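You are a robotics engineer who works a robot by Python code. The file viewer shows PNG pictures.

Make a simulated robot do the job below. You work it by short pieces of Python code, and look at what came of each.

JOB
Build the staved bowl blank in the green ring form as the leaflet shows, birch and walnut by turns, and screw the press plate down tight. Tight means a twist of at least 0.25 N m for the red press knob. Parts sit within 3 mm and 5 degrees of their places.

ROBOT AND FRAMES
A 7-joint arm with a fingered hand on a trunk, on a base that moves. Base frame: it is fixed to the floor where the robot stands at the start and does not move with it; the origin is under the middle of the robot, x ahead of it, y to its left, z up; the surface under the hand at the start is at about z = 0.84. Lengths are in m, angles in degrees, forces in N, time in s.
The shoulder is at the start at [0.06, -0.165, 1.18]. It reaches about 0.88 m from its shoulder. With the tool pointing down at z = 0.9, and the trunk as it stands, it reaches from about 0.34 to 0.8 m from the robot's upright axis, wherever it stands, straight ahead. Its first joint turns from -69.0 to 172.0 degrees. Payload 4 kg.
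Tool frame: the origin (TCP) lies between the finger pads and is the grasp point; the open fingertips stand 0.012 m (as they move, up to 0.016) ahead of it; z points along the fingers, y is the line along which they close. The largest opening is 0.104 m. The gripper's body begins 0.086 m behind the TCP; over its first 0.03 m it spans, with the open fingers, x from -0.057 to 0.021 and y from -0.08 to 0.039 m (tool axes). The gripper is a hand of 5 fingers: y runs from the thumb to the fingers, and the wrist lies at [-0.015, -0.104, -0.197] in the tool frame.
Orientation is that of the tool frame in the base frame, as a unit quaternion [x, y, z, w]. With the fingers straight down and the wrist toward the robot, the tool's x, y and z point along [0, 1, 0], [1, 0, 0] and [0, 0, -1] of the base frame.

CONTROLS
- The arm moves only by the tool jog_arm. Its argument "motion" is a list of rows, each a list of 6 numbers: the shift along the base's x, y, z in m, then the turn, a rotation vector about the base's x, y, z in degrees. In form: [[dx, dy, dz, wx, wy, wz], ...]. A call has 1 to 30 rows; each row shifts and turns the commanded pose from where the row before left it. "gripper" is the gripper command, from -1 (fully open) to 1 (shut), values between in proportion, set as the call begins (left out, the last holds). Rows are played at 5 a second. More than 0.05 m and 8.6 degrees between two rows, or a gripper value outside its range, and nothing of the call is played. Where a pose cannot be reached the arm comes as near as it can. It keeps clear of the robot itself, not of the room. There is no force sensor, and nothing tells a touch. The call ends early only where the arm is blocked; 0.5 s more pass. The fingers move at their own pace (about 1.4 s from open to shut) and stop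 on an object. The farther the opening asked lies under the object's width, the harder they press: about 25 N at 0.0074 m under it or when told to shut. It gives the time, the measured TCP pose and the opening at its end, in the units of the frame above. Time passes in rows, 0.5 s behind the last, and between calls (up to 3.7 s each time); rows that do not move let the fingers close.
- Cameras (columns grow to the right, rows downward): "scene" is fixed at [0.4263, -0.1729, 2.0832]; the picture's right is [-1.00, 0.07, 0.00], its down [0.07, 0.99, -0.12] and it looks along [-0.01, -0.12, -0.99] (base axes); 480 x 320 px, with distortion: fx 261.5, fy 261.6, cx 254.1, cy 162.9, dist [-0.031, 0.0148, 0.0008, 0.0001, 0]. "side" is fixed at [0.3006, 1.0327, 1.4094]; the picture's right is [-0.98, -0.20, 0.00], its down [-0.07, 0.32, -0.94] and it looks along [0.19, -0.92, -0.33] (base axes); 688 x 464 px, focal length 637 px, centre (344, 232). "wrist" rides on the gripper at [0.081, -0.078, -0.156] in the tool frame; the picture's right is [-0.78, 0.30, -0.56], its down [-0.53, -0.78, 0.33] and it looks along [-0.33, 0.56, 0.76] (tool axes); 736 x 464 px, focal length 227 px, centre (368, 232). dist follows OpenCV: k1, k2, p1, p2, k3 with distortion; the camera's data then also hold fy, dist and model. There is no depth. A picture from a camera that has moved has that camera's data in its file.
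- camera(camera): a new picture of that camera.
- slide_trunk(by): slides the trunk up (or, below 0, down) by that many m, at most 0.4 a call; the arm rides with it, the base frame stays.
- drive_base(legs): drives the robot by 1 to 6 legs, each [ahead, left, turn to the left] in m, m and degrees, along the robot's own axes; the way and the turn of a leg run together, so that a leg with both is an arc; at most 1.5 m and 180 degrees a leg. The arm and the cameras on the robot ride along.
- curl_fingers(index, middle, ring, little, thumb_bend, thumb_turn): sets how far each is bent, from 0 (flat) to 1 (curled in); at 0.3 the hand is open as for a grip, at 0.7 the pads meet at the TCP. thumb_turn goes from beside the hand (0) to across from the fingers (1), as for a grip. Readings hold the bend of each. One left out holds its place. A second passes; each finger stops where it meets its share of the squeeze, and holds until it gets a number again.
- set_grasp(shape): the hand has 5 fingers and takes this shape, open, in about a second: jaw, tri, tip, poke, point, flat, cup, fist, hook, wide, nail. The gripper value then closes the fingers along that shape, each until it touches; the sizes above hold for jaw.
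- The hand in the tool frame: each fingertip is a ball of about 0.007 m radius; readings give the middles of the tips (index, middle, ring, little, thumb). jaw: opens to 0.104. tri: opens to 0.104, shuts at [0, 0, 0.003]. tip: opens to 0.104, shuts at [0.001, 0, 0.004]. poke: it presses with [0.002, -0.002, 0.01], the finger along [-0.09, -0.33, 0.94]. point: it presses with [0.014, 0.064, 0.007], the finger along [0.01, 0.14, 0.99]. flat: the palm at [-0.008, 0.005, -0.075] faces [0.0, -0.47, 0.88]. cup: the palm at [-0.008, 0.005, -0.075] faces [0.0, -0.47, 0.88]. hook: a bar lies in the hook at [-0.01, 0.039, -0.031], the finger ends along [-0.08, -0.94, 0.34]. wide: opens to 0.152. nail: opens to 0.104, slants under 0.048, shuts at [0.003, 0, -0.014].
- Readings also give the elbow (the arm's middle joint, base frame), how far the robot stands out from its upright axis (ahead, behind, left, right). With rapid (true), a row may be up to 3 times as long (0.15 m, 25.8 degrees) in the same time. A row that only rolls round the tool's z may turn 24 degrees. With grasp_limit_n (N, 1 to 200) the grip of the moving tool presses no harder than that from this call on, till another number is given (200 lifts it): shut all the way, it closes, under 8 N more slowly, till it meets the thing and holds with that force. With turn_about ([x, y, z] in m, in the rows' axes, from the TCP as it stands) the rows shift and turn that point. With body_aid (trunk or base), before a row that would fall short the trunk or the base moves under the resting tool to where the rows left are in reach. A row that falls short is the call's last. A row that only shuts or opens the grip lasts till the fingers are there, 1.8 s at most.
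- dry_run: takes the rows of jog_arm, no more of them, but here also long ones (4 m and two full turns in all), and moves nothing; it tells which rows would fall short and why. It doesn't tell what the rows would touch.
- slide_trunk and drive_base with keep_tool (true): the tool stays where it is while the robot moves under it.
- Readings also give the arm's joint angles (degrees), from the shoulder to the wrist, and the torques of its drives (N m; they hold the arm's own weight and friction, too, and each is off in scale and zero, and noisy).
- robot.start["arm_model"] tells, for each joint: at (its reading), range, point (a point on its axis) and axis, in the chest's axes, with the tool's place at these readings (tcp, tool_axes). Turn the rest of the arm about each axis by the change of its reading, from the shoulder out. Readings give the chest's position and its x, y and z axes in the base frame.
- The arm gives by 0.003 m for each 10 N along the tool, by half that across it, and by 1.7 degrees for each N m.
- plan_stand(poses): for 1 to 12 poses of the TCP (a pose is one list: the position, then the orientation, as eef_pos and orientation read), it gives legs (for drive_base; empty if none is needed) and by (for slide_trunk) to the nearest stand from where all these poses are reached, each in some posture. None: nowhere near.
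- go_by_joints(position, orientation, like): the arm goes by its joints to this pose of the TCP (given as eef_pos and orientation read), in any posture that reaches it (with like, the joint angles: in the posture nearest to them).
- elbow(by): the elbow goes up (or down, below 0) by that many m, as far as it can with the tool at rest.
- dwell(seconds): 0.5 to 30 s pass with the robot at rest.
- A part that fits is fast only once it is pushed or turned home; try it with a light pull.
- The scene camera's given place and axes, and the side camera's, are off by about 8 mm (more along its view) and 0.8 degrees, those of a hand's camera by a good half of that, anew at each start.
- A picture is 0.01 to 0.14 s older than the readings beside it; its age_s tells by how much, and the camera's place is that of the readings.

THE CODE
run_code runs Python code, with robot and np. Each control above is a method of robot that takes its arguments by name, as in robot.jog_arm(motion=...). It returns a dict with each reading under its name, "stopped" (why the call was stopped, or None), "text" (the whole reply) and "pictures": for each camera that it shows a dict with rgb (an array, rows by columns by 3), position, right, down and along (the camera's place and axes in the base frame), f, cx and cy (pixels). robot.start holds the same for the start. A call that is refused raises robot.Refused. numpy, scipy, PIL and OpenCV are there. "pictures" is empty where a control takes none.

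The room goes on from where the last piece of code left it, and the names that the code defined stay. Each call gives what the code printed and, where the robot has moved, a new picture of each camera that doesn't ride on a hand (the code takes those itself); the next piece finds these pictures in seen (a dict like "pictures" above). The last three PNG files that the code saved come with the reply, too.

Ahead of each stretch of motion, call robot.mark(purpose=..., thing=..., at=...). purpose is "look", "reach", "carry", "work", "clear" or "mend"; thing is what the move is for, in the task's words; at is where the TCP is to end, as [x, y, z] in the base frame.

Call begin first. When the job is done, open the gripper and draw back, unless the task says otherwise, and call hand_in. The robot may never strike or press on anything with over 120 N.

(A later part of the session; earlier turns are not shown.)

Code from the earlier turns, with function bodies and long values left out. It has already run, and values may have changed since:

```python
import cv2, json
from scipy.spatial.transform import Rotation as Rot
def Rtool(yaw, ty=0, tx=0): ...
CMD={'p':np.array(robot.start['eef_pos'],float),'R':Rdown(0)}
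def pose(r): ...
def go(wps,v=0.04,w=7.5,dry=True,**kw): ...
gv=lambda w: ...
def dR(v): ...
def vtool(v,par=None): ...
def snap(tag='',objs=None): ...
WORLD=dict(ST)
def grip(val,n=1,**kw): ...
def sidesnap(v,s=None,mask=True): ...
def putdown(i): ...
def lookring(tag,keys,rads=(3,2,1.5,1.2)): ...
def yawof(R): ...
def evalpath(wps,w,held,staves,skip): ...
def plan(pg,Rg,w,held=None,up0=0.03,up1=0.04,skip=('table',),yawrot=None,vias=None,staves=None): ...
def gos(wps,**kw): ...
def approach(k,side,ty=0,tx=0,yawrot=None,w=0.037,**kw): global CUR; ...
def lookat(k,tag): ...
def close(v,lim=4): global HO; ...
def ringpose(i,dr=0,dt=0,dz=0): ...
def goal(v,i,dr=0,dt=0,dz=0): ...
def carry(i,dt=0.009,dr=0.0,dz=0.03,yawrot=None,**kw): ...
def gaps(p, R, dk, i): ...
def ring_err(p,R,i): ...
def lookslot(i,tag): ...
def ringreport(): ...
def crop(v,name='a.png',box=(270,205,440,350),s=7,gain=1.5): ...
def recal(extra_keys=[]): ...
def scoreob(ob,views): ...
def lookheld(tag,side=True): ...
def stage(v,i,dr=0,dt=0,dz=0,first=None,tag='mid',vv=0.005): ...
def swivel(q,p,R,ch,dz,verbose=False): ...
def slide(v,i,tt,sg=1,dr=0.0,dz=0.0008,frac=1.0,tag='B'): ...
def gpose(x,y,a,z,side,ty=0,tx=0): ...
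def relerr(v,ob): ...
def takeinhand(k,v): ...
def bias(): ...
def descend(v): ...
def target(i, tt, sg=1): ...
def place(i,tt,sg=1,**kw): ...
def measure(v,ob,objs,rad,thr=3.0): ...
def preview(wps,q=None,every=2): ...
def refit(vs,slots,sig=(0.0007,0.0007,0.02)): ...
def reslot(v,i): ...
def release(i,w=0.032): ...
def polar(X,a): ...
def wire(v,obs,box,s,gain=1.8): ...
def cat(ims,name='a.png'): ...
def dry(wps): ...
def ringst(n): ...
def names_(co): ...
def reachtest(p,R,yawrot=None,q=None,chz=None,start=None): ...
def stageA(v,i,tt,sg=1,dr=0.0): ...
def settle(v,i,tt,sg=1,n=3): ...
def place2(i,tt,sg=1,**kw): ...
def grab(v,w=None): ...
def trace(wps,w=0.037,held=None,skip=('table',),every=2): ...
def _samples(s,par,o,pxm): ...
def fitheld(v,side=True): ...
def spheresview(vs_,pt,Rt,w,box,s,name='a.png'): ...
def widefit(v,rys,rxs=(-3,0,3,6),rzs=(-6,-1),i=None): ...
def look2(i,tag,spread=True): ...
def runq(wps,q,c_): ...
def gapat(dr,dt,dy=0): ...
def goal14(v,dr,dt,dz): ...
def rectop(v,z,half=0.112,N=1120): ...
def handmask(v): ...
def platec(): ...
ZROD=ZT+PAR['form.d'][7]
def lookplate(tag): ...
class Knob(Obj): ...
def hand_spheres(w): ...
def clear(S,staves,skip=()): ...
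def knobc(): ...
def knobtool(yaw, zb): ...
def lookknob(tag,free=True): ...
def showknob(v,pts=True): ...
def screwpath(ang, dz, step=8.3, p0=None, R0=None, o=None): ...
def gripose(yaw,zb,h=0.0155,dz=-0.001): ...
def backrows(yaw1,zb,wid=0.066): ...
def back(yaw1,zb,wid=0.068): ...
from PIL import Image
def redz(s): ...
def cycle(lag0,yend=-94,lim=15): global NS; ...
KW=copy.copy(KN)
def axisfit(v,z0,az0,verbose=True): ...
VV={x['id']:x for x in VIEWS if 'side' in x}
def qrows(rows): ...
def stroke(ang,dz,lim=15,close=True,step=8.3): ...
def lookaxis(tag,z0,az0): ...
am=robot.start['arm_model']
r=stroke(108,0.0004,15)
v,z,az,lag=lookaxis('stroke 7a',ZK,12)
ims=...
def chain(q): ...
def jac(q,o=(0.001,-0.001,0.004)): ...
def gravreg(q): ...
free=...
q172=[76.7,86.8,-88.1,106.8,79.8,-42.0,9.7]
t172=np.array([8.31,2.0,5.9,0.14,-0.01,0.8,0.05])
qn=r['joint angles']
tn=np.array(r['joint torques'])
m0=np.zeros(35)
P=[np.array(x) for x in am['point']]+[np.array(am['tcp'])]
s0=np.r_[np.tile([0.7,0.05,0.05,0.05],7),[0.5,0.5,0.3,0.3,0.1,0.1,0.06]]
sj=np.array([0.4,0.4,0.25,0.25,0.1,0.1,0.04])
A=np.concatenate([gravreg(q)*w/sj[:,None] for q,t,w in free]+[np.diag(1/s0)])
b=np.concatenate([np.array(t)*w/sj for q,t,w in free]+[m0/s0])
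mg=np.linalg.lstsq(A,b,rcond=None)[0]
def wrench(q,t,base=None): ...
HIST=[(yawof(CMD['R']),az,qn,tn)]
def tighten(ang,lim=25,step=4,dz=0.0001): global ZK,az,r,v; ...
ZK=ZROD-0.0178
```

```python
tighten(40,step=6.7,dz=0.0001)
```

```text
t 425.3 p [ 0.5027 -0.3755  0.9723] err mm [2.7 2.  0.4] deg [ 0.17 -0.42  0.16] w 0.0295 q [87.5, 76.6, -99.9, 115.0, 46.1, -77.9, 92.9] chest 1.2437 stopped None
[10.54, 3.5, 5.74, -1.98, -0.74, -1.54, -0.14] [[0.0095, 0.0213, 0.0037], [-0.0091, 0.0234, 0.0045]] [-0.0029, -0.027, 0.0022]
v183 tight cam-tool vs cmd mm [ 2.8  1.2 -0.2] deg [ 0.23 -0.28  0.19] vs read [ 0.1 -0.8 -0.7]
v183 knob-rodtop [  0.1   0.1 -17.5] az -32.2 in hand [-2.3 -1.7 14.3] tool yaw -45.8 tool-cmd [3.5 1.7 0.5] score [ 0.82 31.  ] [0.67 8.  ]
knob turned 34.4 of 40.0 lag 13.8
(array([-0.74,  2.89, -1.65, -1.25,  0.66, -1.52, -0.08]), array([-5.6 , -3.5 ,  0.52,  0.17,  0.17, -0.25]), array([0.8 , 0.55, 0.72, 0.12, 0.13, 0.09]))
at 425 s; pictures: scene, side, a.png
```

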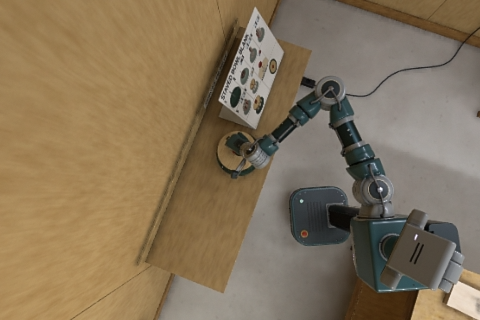

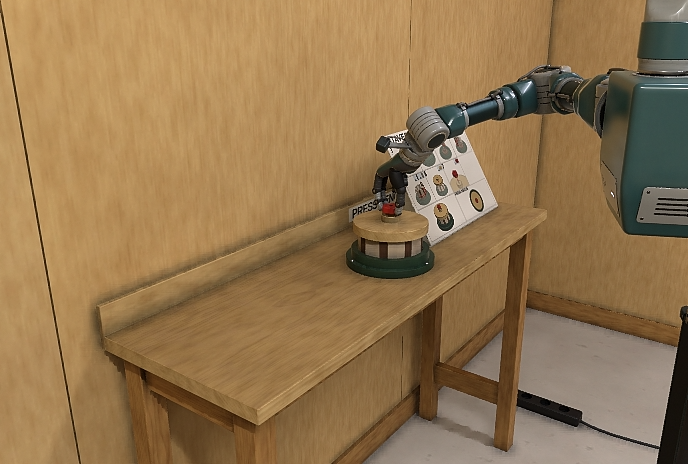

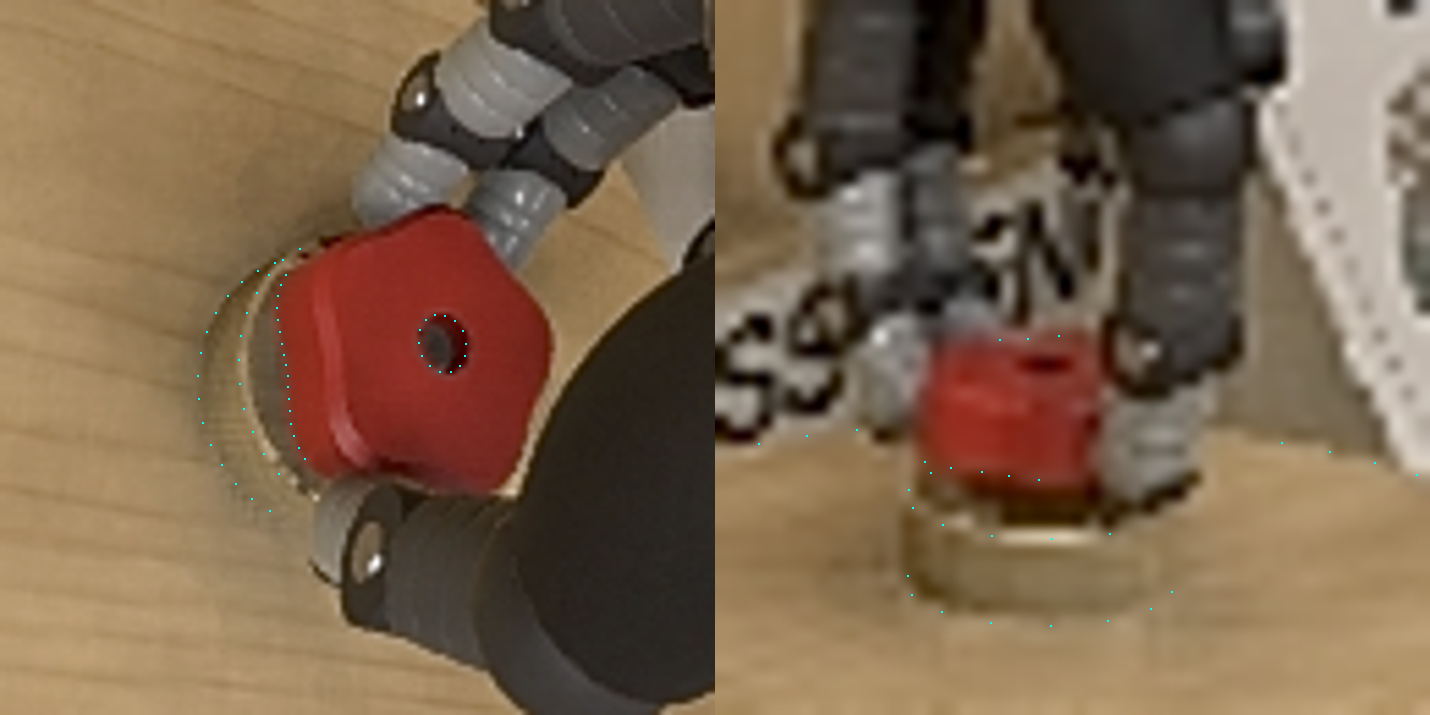

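```python
tighten(20,step=5,dz=0.0)
```

```text
t 426.5 p [ 0.5033 -0.3766  0.973 ] err mm [3.9 0.8 1.1] deg [-0.02 -0.47  0.6 ] w 0.0292 q [86.2, 70.5, -97.9, 111.6, 48.9, -91.7, 110.1] chest 1.2435 stopped None
[11.21, 3.77, 5.39, -1.86, -0.66, -2.07, 0.08] [[0.0095, 0.0213, 0.0037], [-0.0091, 0.0234, 0.0045]] [-0.0036, -0.0267, 0.0037]
v184 tight cam-tool vs cmd mm [4.2 0.9 0. ] deg [-0.02 -0.46  0.57] vs read [ 0.3  0.1 -1.1]
v184 knob-rodtop [ -0.    0.1 -17.6] az -48.8 in hand [-2.5 -1.9 14.4] tool yaw -65.4 tool-cmd [4.2 0.6 0.5] score [ 0.79 32.  ] [0.81 5.  ]
knob turned 16.7 of 20.0 lag 17.2
(array([-1.35,  2.88, -1.7 , -1.1 ,  0.72, -1.8 ,  0.14]), array([-6.03, -2.89,  0.36,  0.04,  0.12, -0.57]), array([0.76, 0.56, 0.68, 0.12, 0.13, 0.09]))
at 426 s; pictures: scene, side, a.png
```

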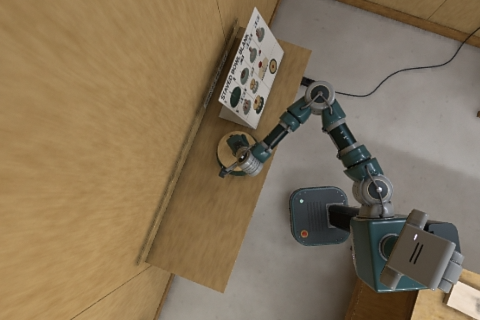

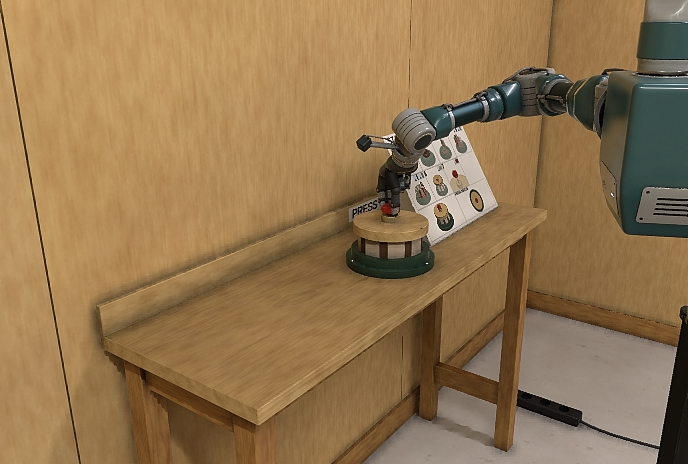

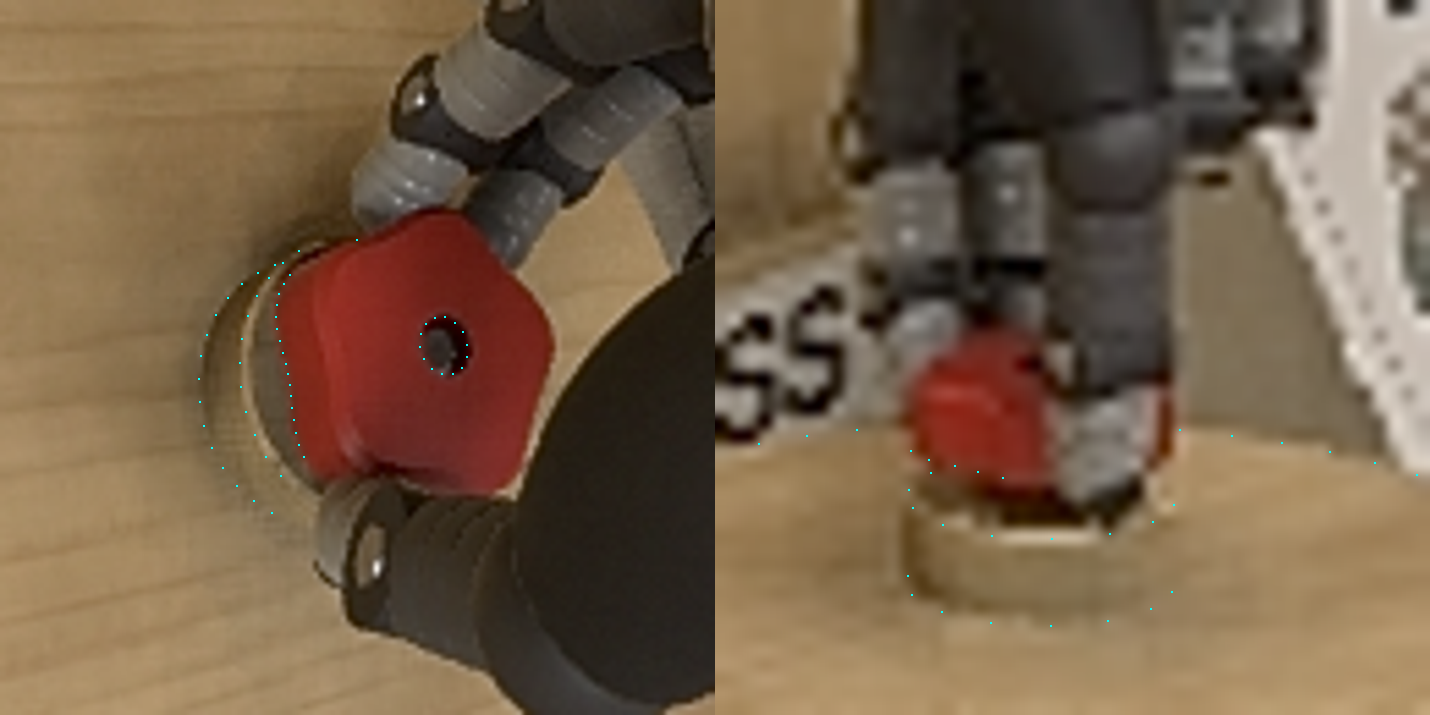

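```python
tighten(12,step=4,dz=0.0)
TIGHT=r
```

```text
t 427.3 p [ 0.5016 -0.3788  0.9733] err mm [ 2.5 -1.5  1.4] deg [ 0.15 -0.33  0.86] w 0.0289 q [87.5, 66.9, -98.8, 108.2, 52.9, -97.9, 119.7] chest 1.2419 stopped None
[11.72, 2.43, 5.25, -0.94, 0.08, -2.06, 0.15] [[0.0099, 0.0193, 0.0041], [-0.0078, 0.0238, 0.0033]] [-0.0036, -0.0267, 0.0037]
v185 tight cam-tool vs cmd mm [ 4.1 -0.4 -0.1] deg [ 0.23 -0.29  1.03] vs read [ 1.6  1.1 -1.5]
v185 knob-rodtop [  0.1  -0.  -17.6] az -59.6 in hand [-2.3 -2.1 14. ] tool yaw -77.0 tool-cmd [ 4.3 -0.5  0.1] score [ 0.87 31.  ] [0.81 8.  ]
knob turned 10.8 of 12.0 lag 18.4
(array([-1.62,  1.85, -1.64, -0.07,  1.39, -1.66,  0.21]), array([-7.44,  0.29,  0.7 ,  0.05,  0.13, -0.73]), array([0.74, 0.56, 0.66, 0.12, 0.13, 0.09]))
at 427 s; pictures: scene, side, a.png
```

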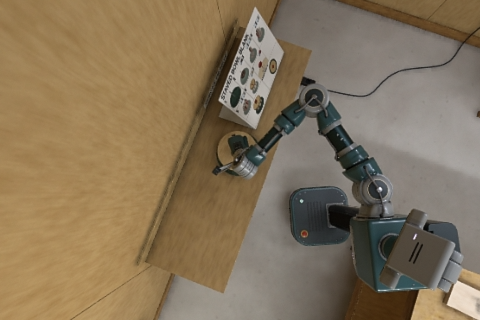

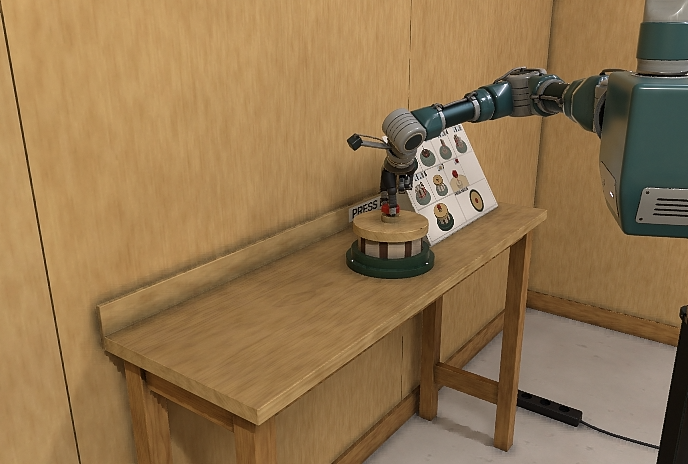

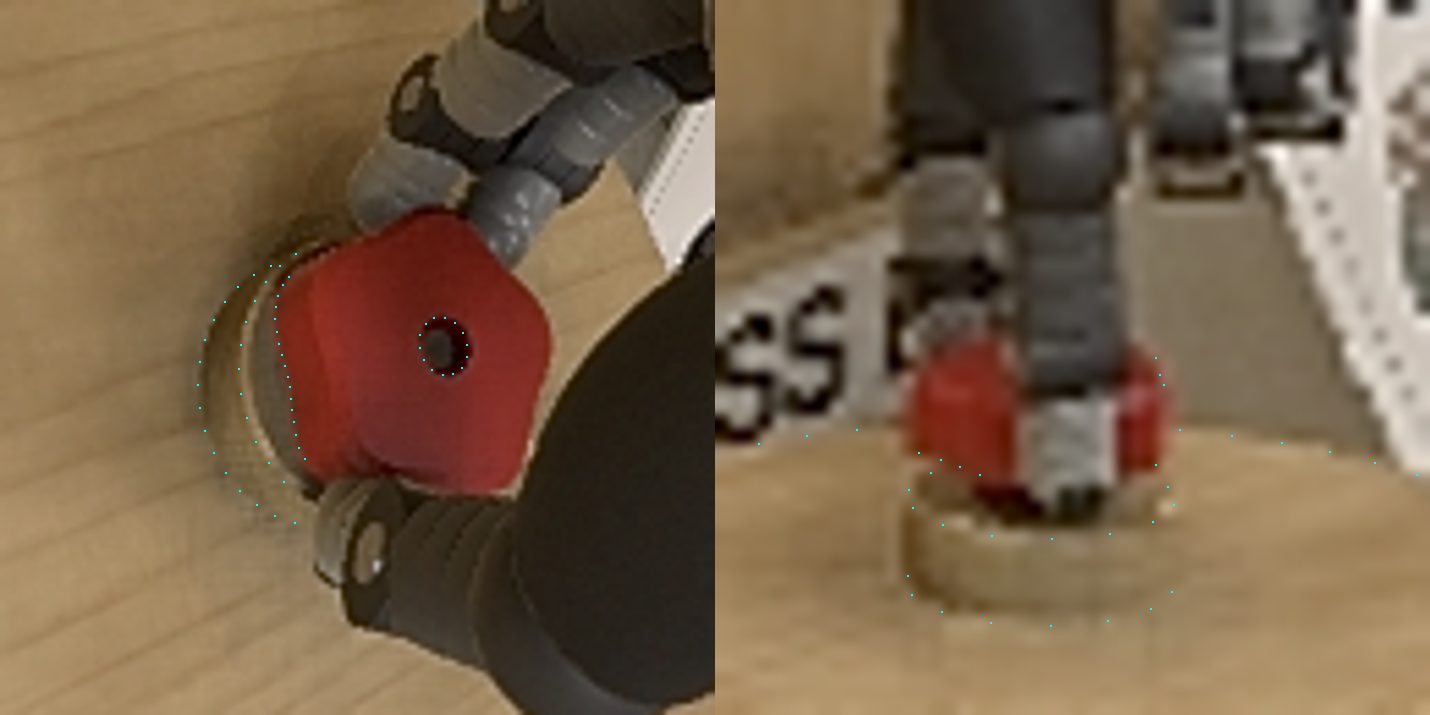

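```python
robot.mark(purpose='clear',thing='red press knob',at=list(map(float,np.round(CMD['p'],4))))
r=grip(gv(0.072),1,grasp_limit_n=200)
print(r['joint torques'],TIGHT['joint torques'])
print('wrench at tight',wrench(TIGHT['joint angles'],TIGHT['joint torques'],np.array(r['joint torques'])))
Ra=pose(TIGHT)[1];Rb=pose(r)[1];print('spring back deg',np.degrees(Rot.from_matrix(Rb@Ra.T).as_rotvec()))
vt=v
v,z,az2,lag=lookaxis('released',ZK,az);showknob(v,pts=True)
print('cam spring back',np.degrees(Rot.from_matrix(vtool(v)[1]@vtool(vt)[1].T).as_rotvec()))
```

```text
t 428.9 p [ 0.4992 -0.3764  0.9741] err mm [0.1 0.9 2.2] deg [ 0.09  0.24 -0.07] w 0.0741 q [87.4, 66.6, -98.8, 107.7, 53.7, -98.7, 120.1] chest 1.2417 stopped None
[0.0093, 0.0432, 0.0033] [-0.0011, -0.0445, 0.0033]
[12.45, 0.18, 5.99, -0.83, -0.77, -0.37, -0.09] [11.72, 2.43, 5.25, -0.94, 0.08, -2.06, 0.15]
wrench at tight (array([-0.73,  2.25, -0.74, -0.11,  0.85, -1.69,  0.24]), array([-6.93, -0.48,  2.88,  0.02,  0.04, -0.65]), array([0.74, 0.56, 0.66, 0.12, 0.13, 0.09]))
spring back deg [-0.0615  0.5704 -0.9228]
v186 released cam-tool vs cmd mm [ 1.4 -0.9  0. ] deg [0.14 0.23 0.04] vs read [ 1.4 -1.7 -2.2]
v186 knob-rodtop [ -0.    0.  -18.3] az -59.0 in hand [ 1.  -1.9 15.1] tool yaw -78.0 tool-cmd [ 1.  -1.   0.5] score [ 0.73 57.  ] [0.78 6.  ]
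LAG 19.0 redz 208.77
cam spring back [ 0.0207  0.5433 -0.9915]
at 429 s; pictures: scene, side, a.png
```

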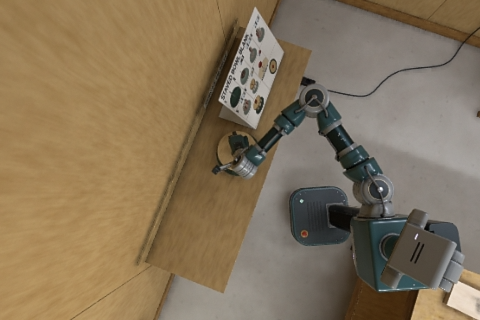

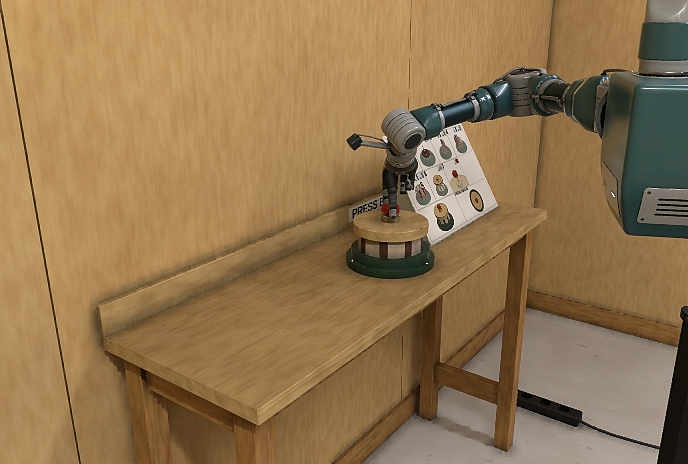

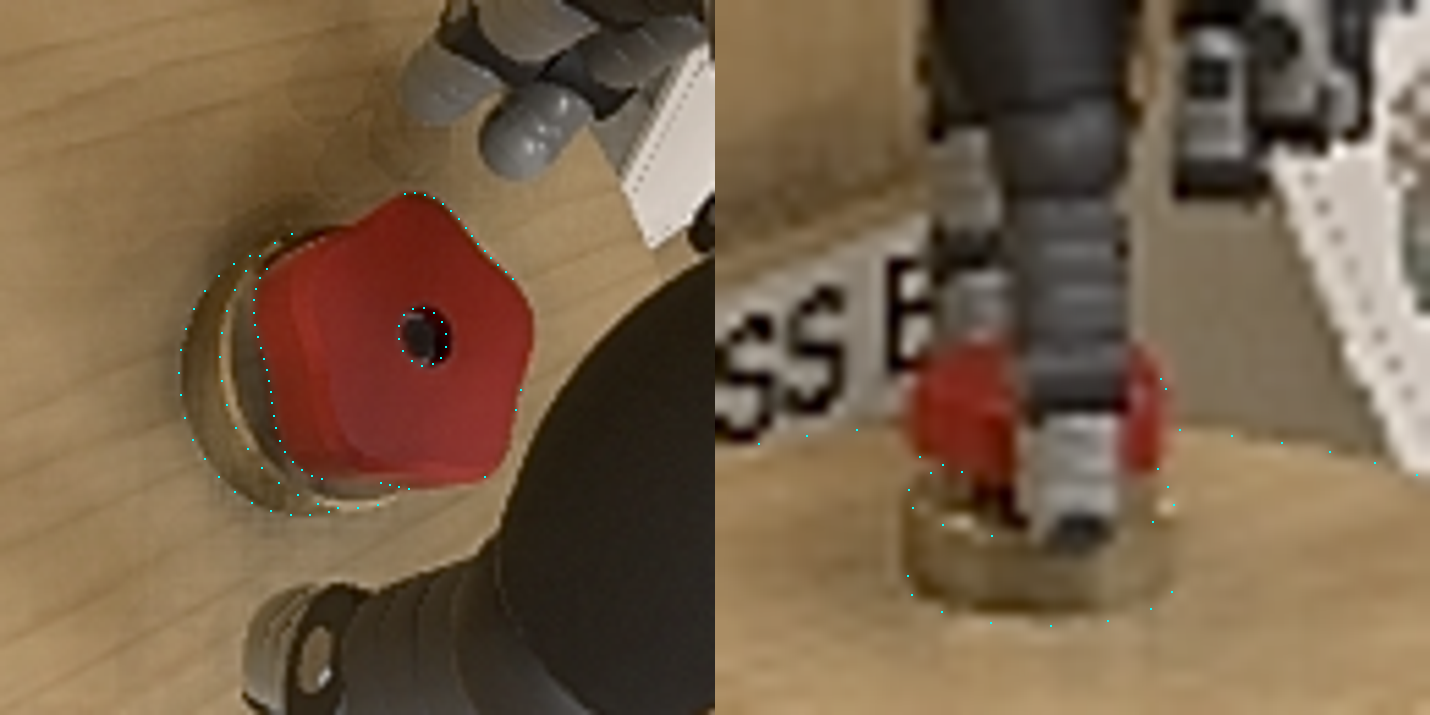

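```python
p0=CMD['p'].copy();R0=CMD['R'].copy()
wps=[(p0+[0,0,0.03],R0,0.015),(p0+[-0.015,0.005,0.07],Rtool(-70),0.025),(p0+[-0.06,0.02,0.115],Rtool(-55),0.032),(p0+[-0.10,0.035,0.135],Rtool(-42),0.025)]
trace(wps,w=0.104,every=1)
robot.mark(purpose='clear',thing='red press knob',at=list(map(float,np.round(wps[-1][0],4))))
r=go(wps,gripper=-1)
c=robot.camera(camera='wrist')['pictures']['wrist'];s=robot.camera(camera='side')['pictures']['side']
Image.fromarray(cv2.resize(c['rgb'],None,fx=2,fy=2,interpolation=cv2.INTER_CUBIC)).save('a.png')
Image.fromarray(cv2.resize(s['rgb'][190:290,335:445],None,fx=10,fy=10,interpolation=cv2.INTER_CUBIC)).save('b.png')
```

```text
[ 0.499 -0.377  1.002] -78 [  90.   67.  -97.  108.   55. -101.  118.] True [('rod', 48), ('plate', 48), ('B1', 64)]
   [ 0.484 -0.372  1.042] -70 [  94.   71.  -96.  114.   56. -102.  110.] True [('rod', 70), ('plate', 79), ('leaflet', 95)]
   [ 0.439 -0.357  1.087] -55 [ 100.   81.  -93.  127.   59. -101.   96.] True [('rod', 104), ('plate', 120), ('leaflet', 133)]
   [ 0.399 -0.342  1.107] -42 [103.  89. -90. 136.  63. -97.  85.] True [('rod', 129), ('plate', 143), ('B4', 169)]
t 431.2 p [ 0.4014 -0.3438  1.1077] err mm [ 2.3 -1.5  0.8] deg [-0.1  -0.05 -0.35] w 0.1023 q [99.8, 88.1, -85.4, 136.2, 63.1, -98.6, 85.1] chest 1.2417 stopped None
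at 431 s; pictures: scene, side, a.png, b.png
```

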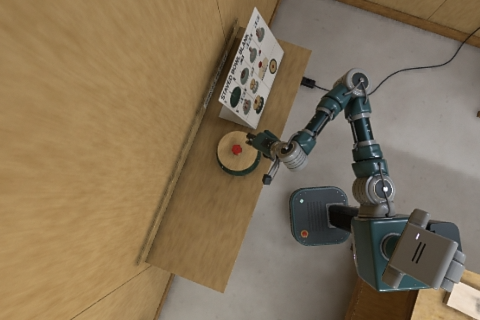

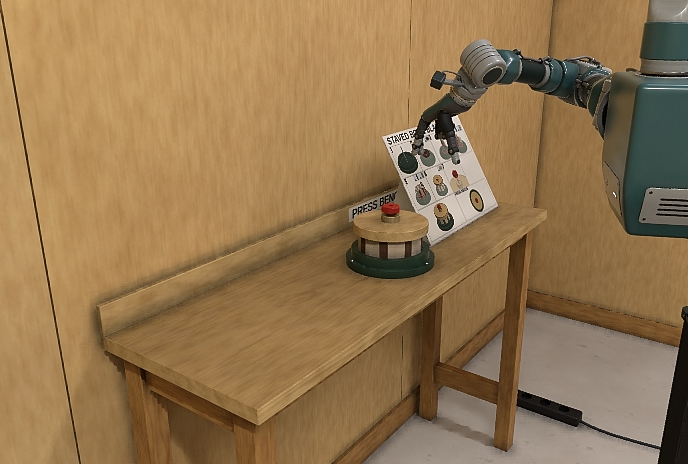

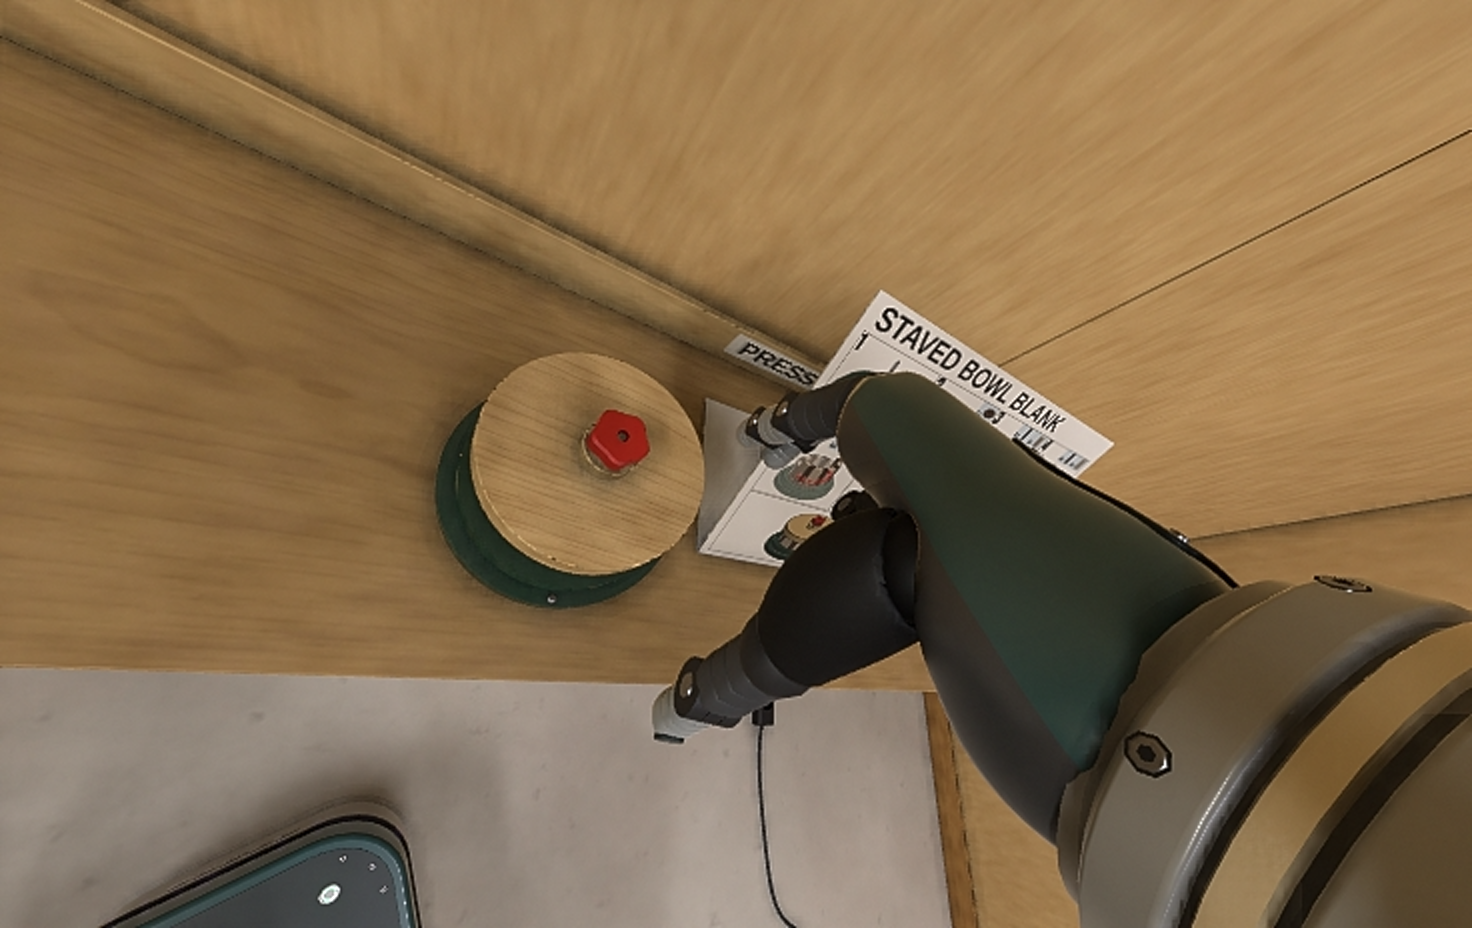

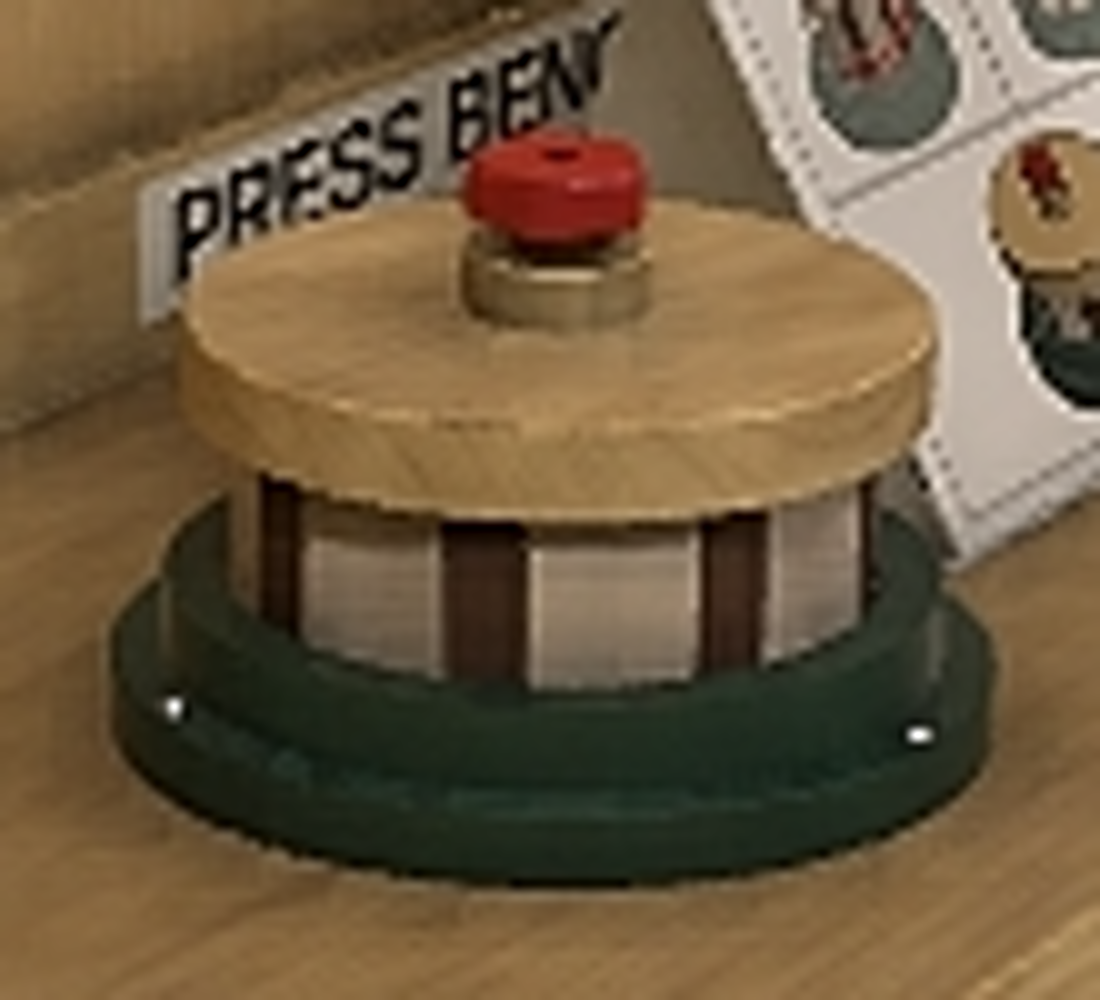

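```python
a=VV['v167']['side']['rgb'];b=s['rgb']
A=cv2.resize(a[205:285,340:440],None,fx=7,fy=7,interpolation=cv2.INTER_CUBIC);B=cv2.resize(b[205:285,340:440],None,fx=7,fy=7,interpolation=cv2.INTER_CUBIC)
Image.fromarray(np.concatenate([A,B],1)).save('a.png')
g=lambda x:cv2.cvtColor(x,cv2.COLOR_RGB2GRAY).astype(np.float32)
for name,(y0,y1,x0,x1) in {'staves':(241,258,356,424),'plate':(222,242,350,432),'form':(255,281,343,438),'leaflet':(180,240,420,500)}.items():
    W=np.eye(2,3,dtype=np.float32);cc,W=cv2.findTransformECC(g(a)[y0:y1,x0:x1],g(b)[y0:y1,x0:x1],W,cv2.MOTION_TRANSLATION,(3,100,1e-6),None,3);print(name,round(cc,3),'shift mm',np.round(W[:,2]*2.3,2))
Image.fromarray(cv2.resize(robot.start['pictures']['side']['rgb'][110:245,375:505],None,fx=7,fy=7,interpolation=cv2.INTER_CUBIC)).save('b.png')
```

```text
staves 0.998 shift mm [0.03 0.01]
plate 0.955 shift mm [ 0.42 -0.04]
form 0.995 shift mm [ 0.04 -0.03]
leaflet 0.976 shift mm [0.03 0.13]
at 431 s; pictures: a.png, b.png
```

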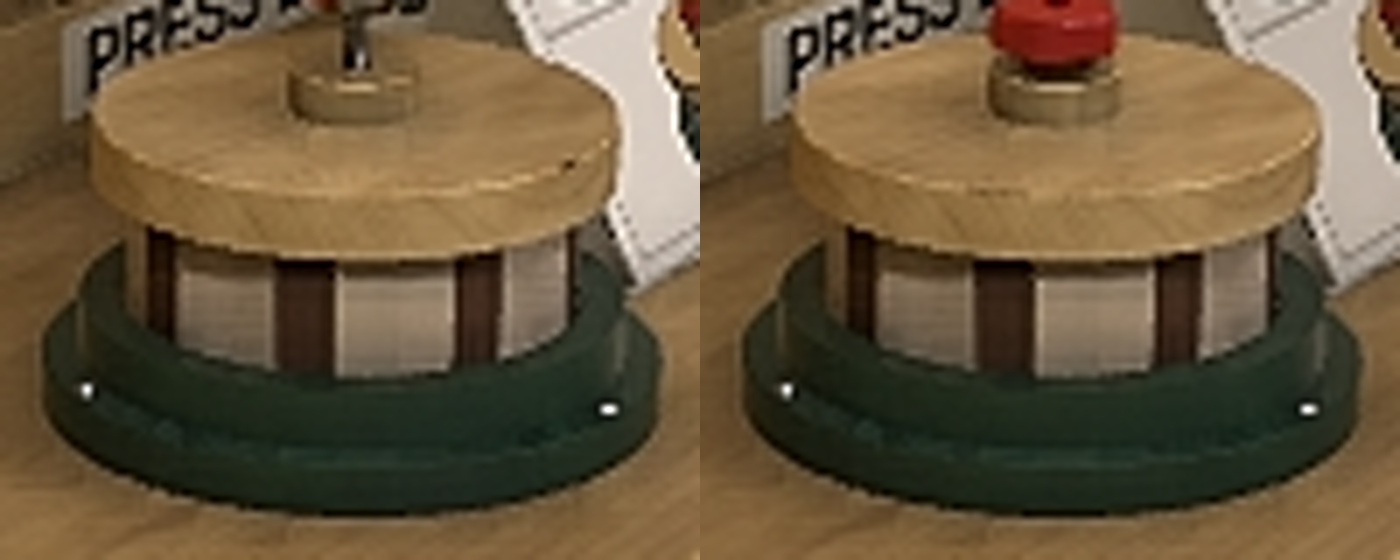

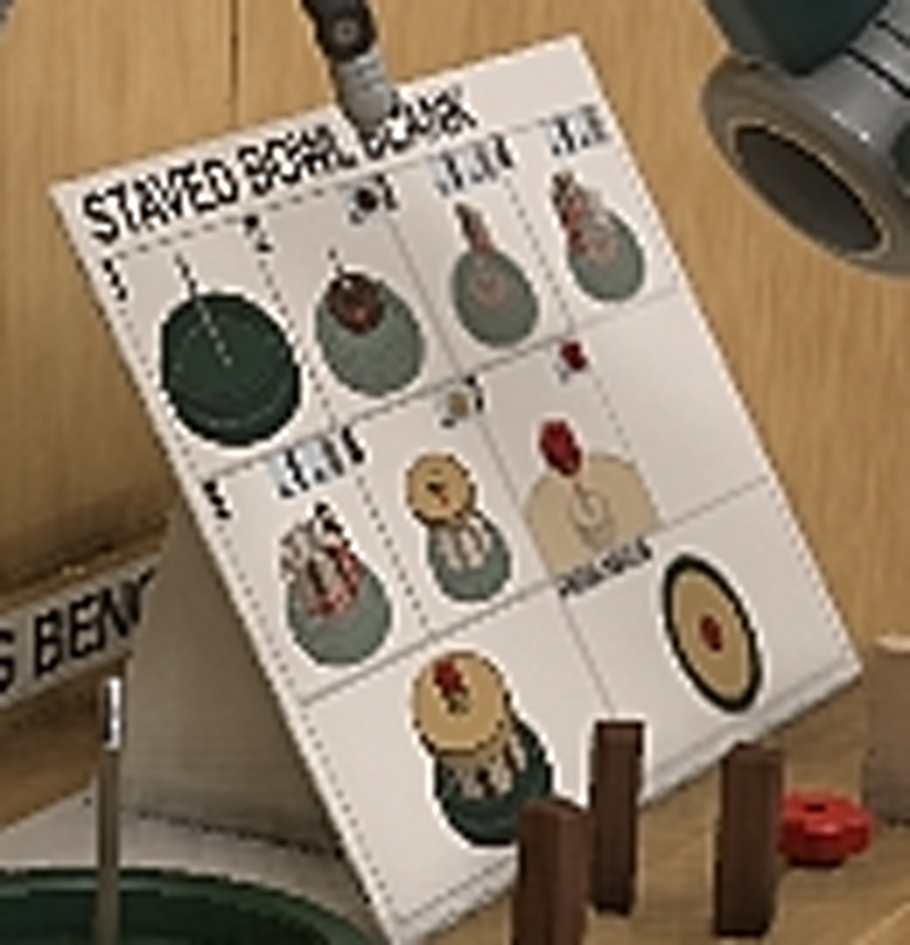

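Request:
hand_in()

```text
Handed in.
```

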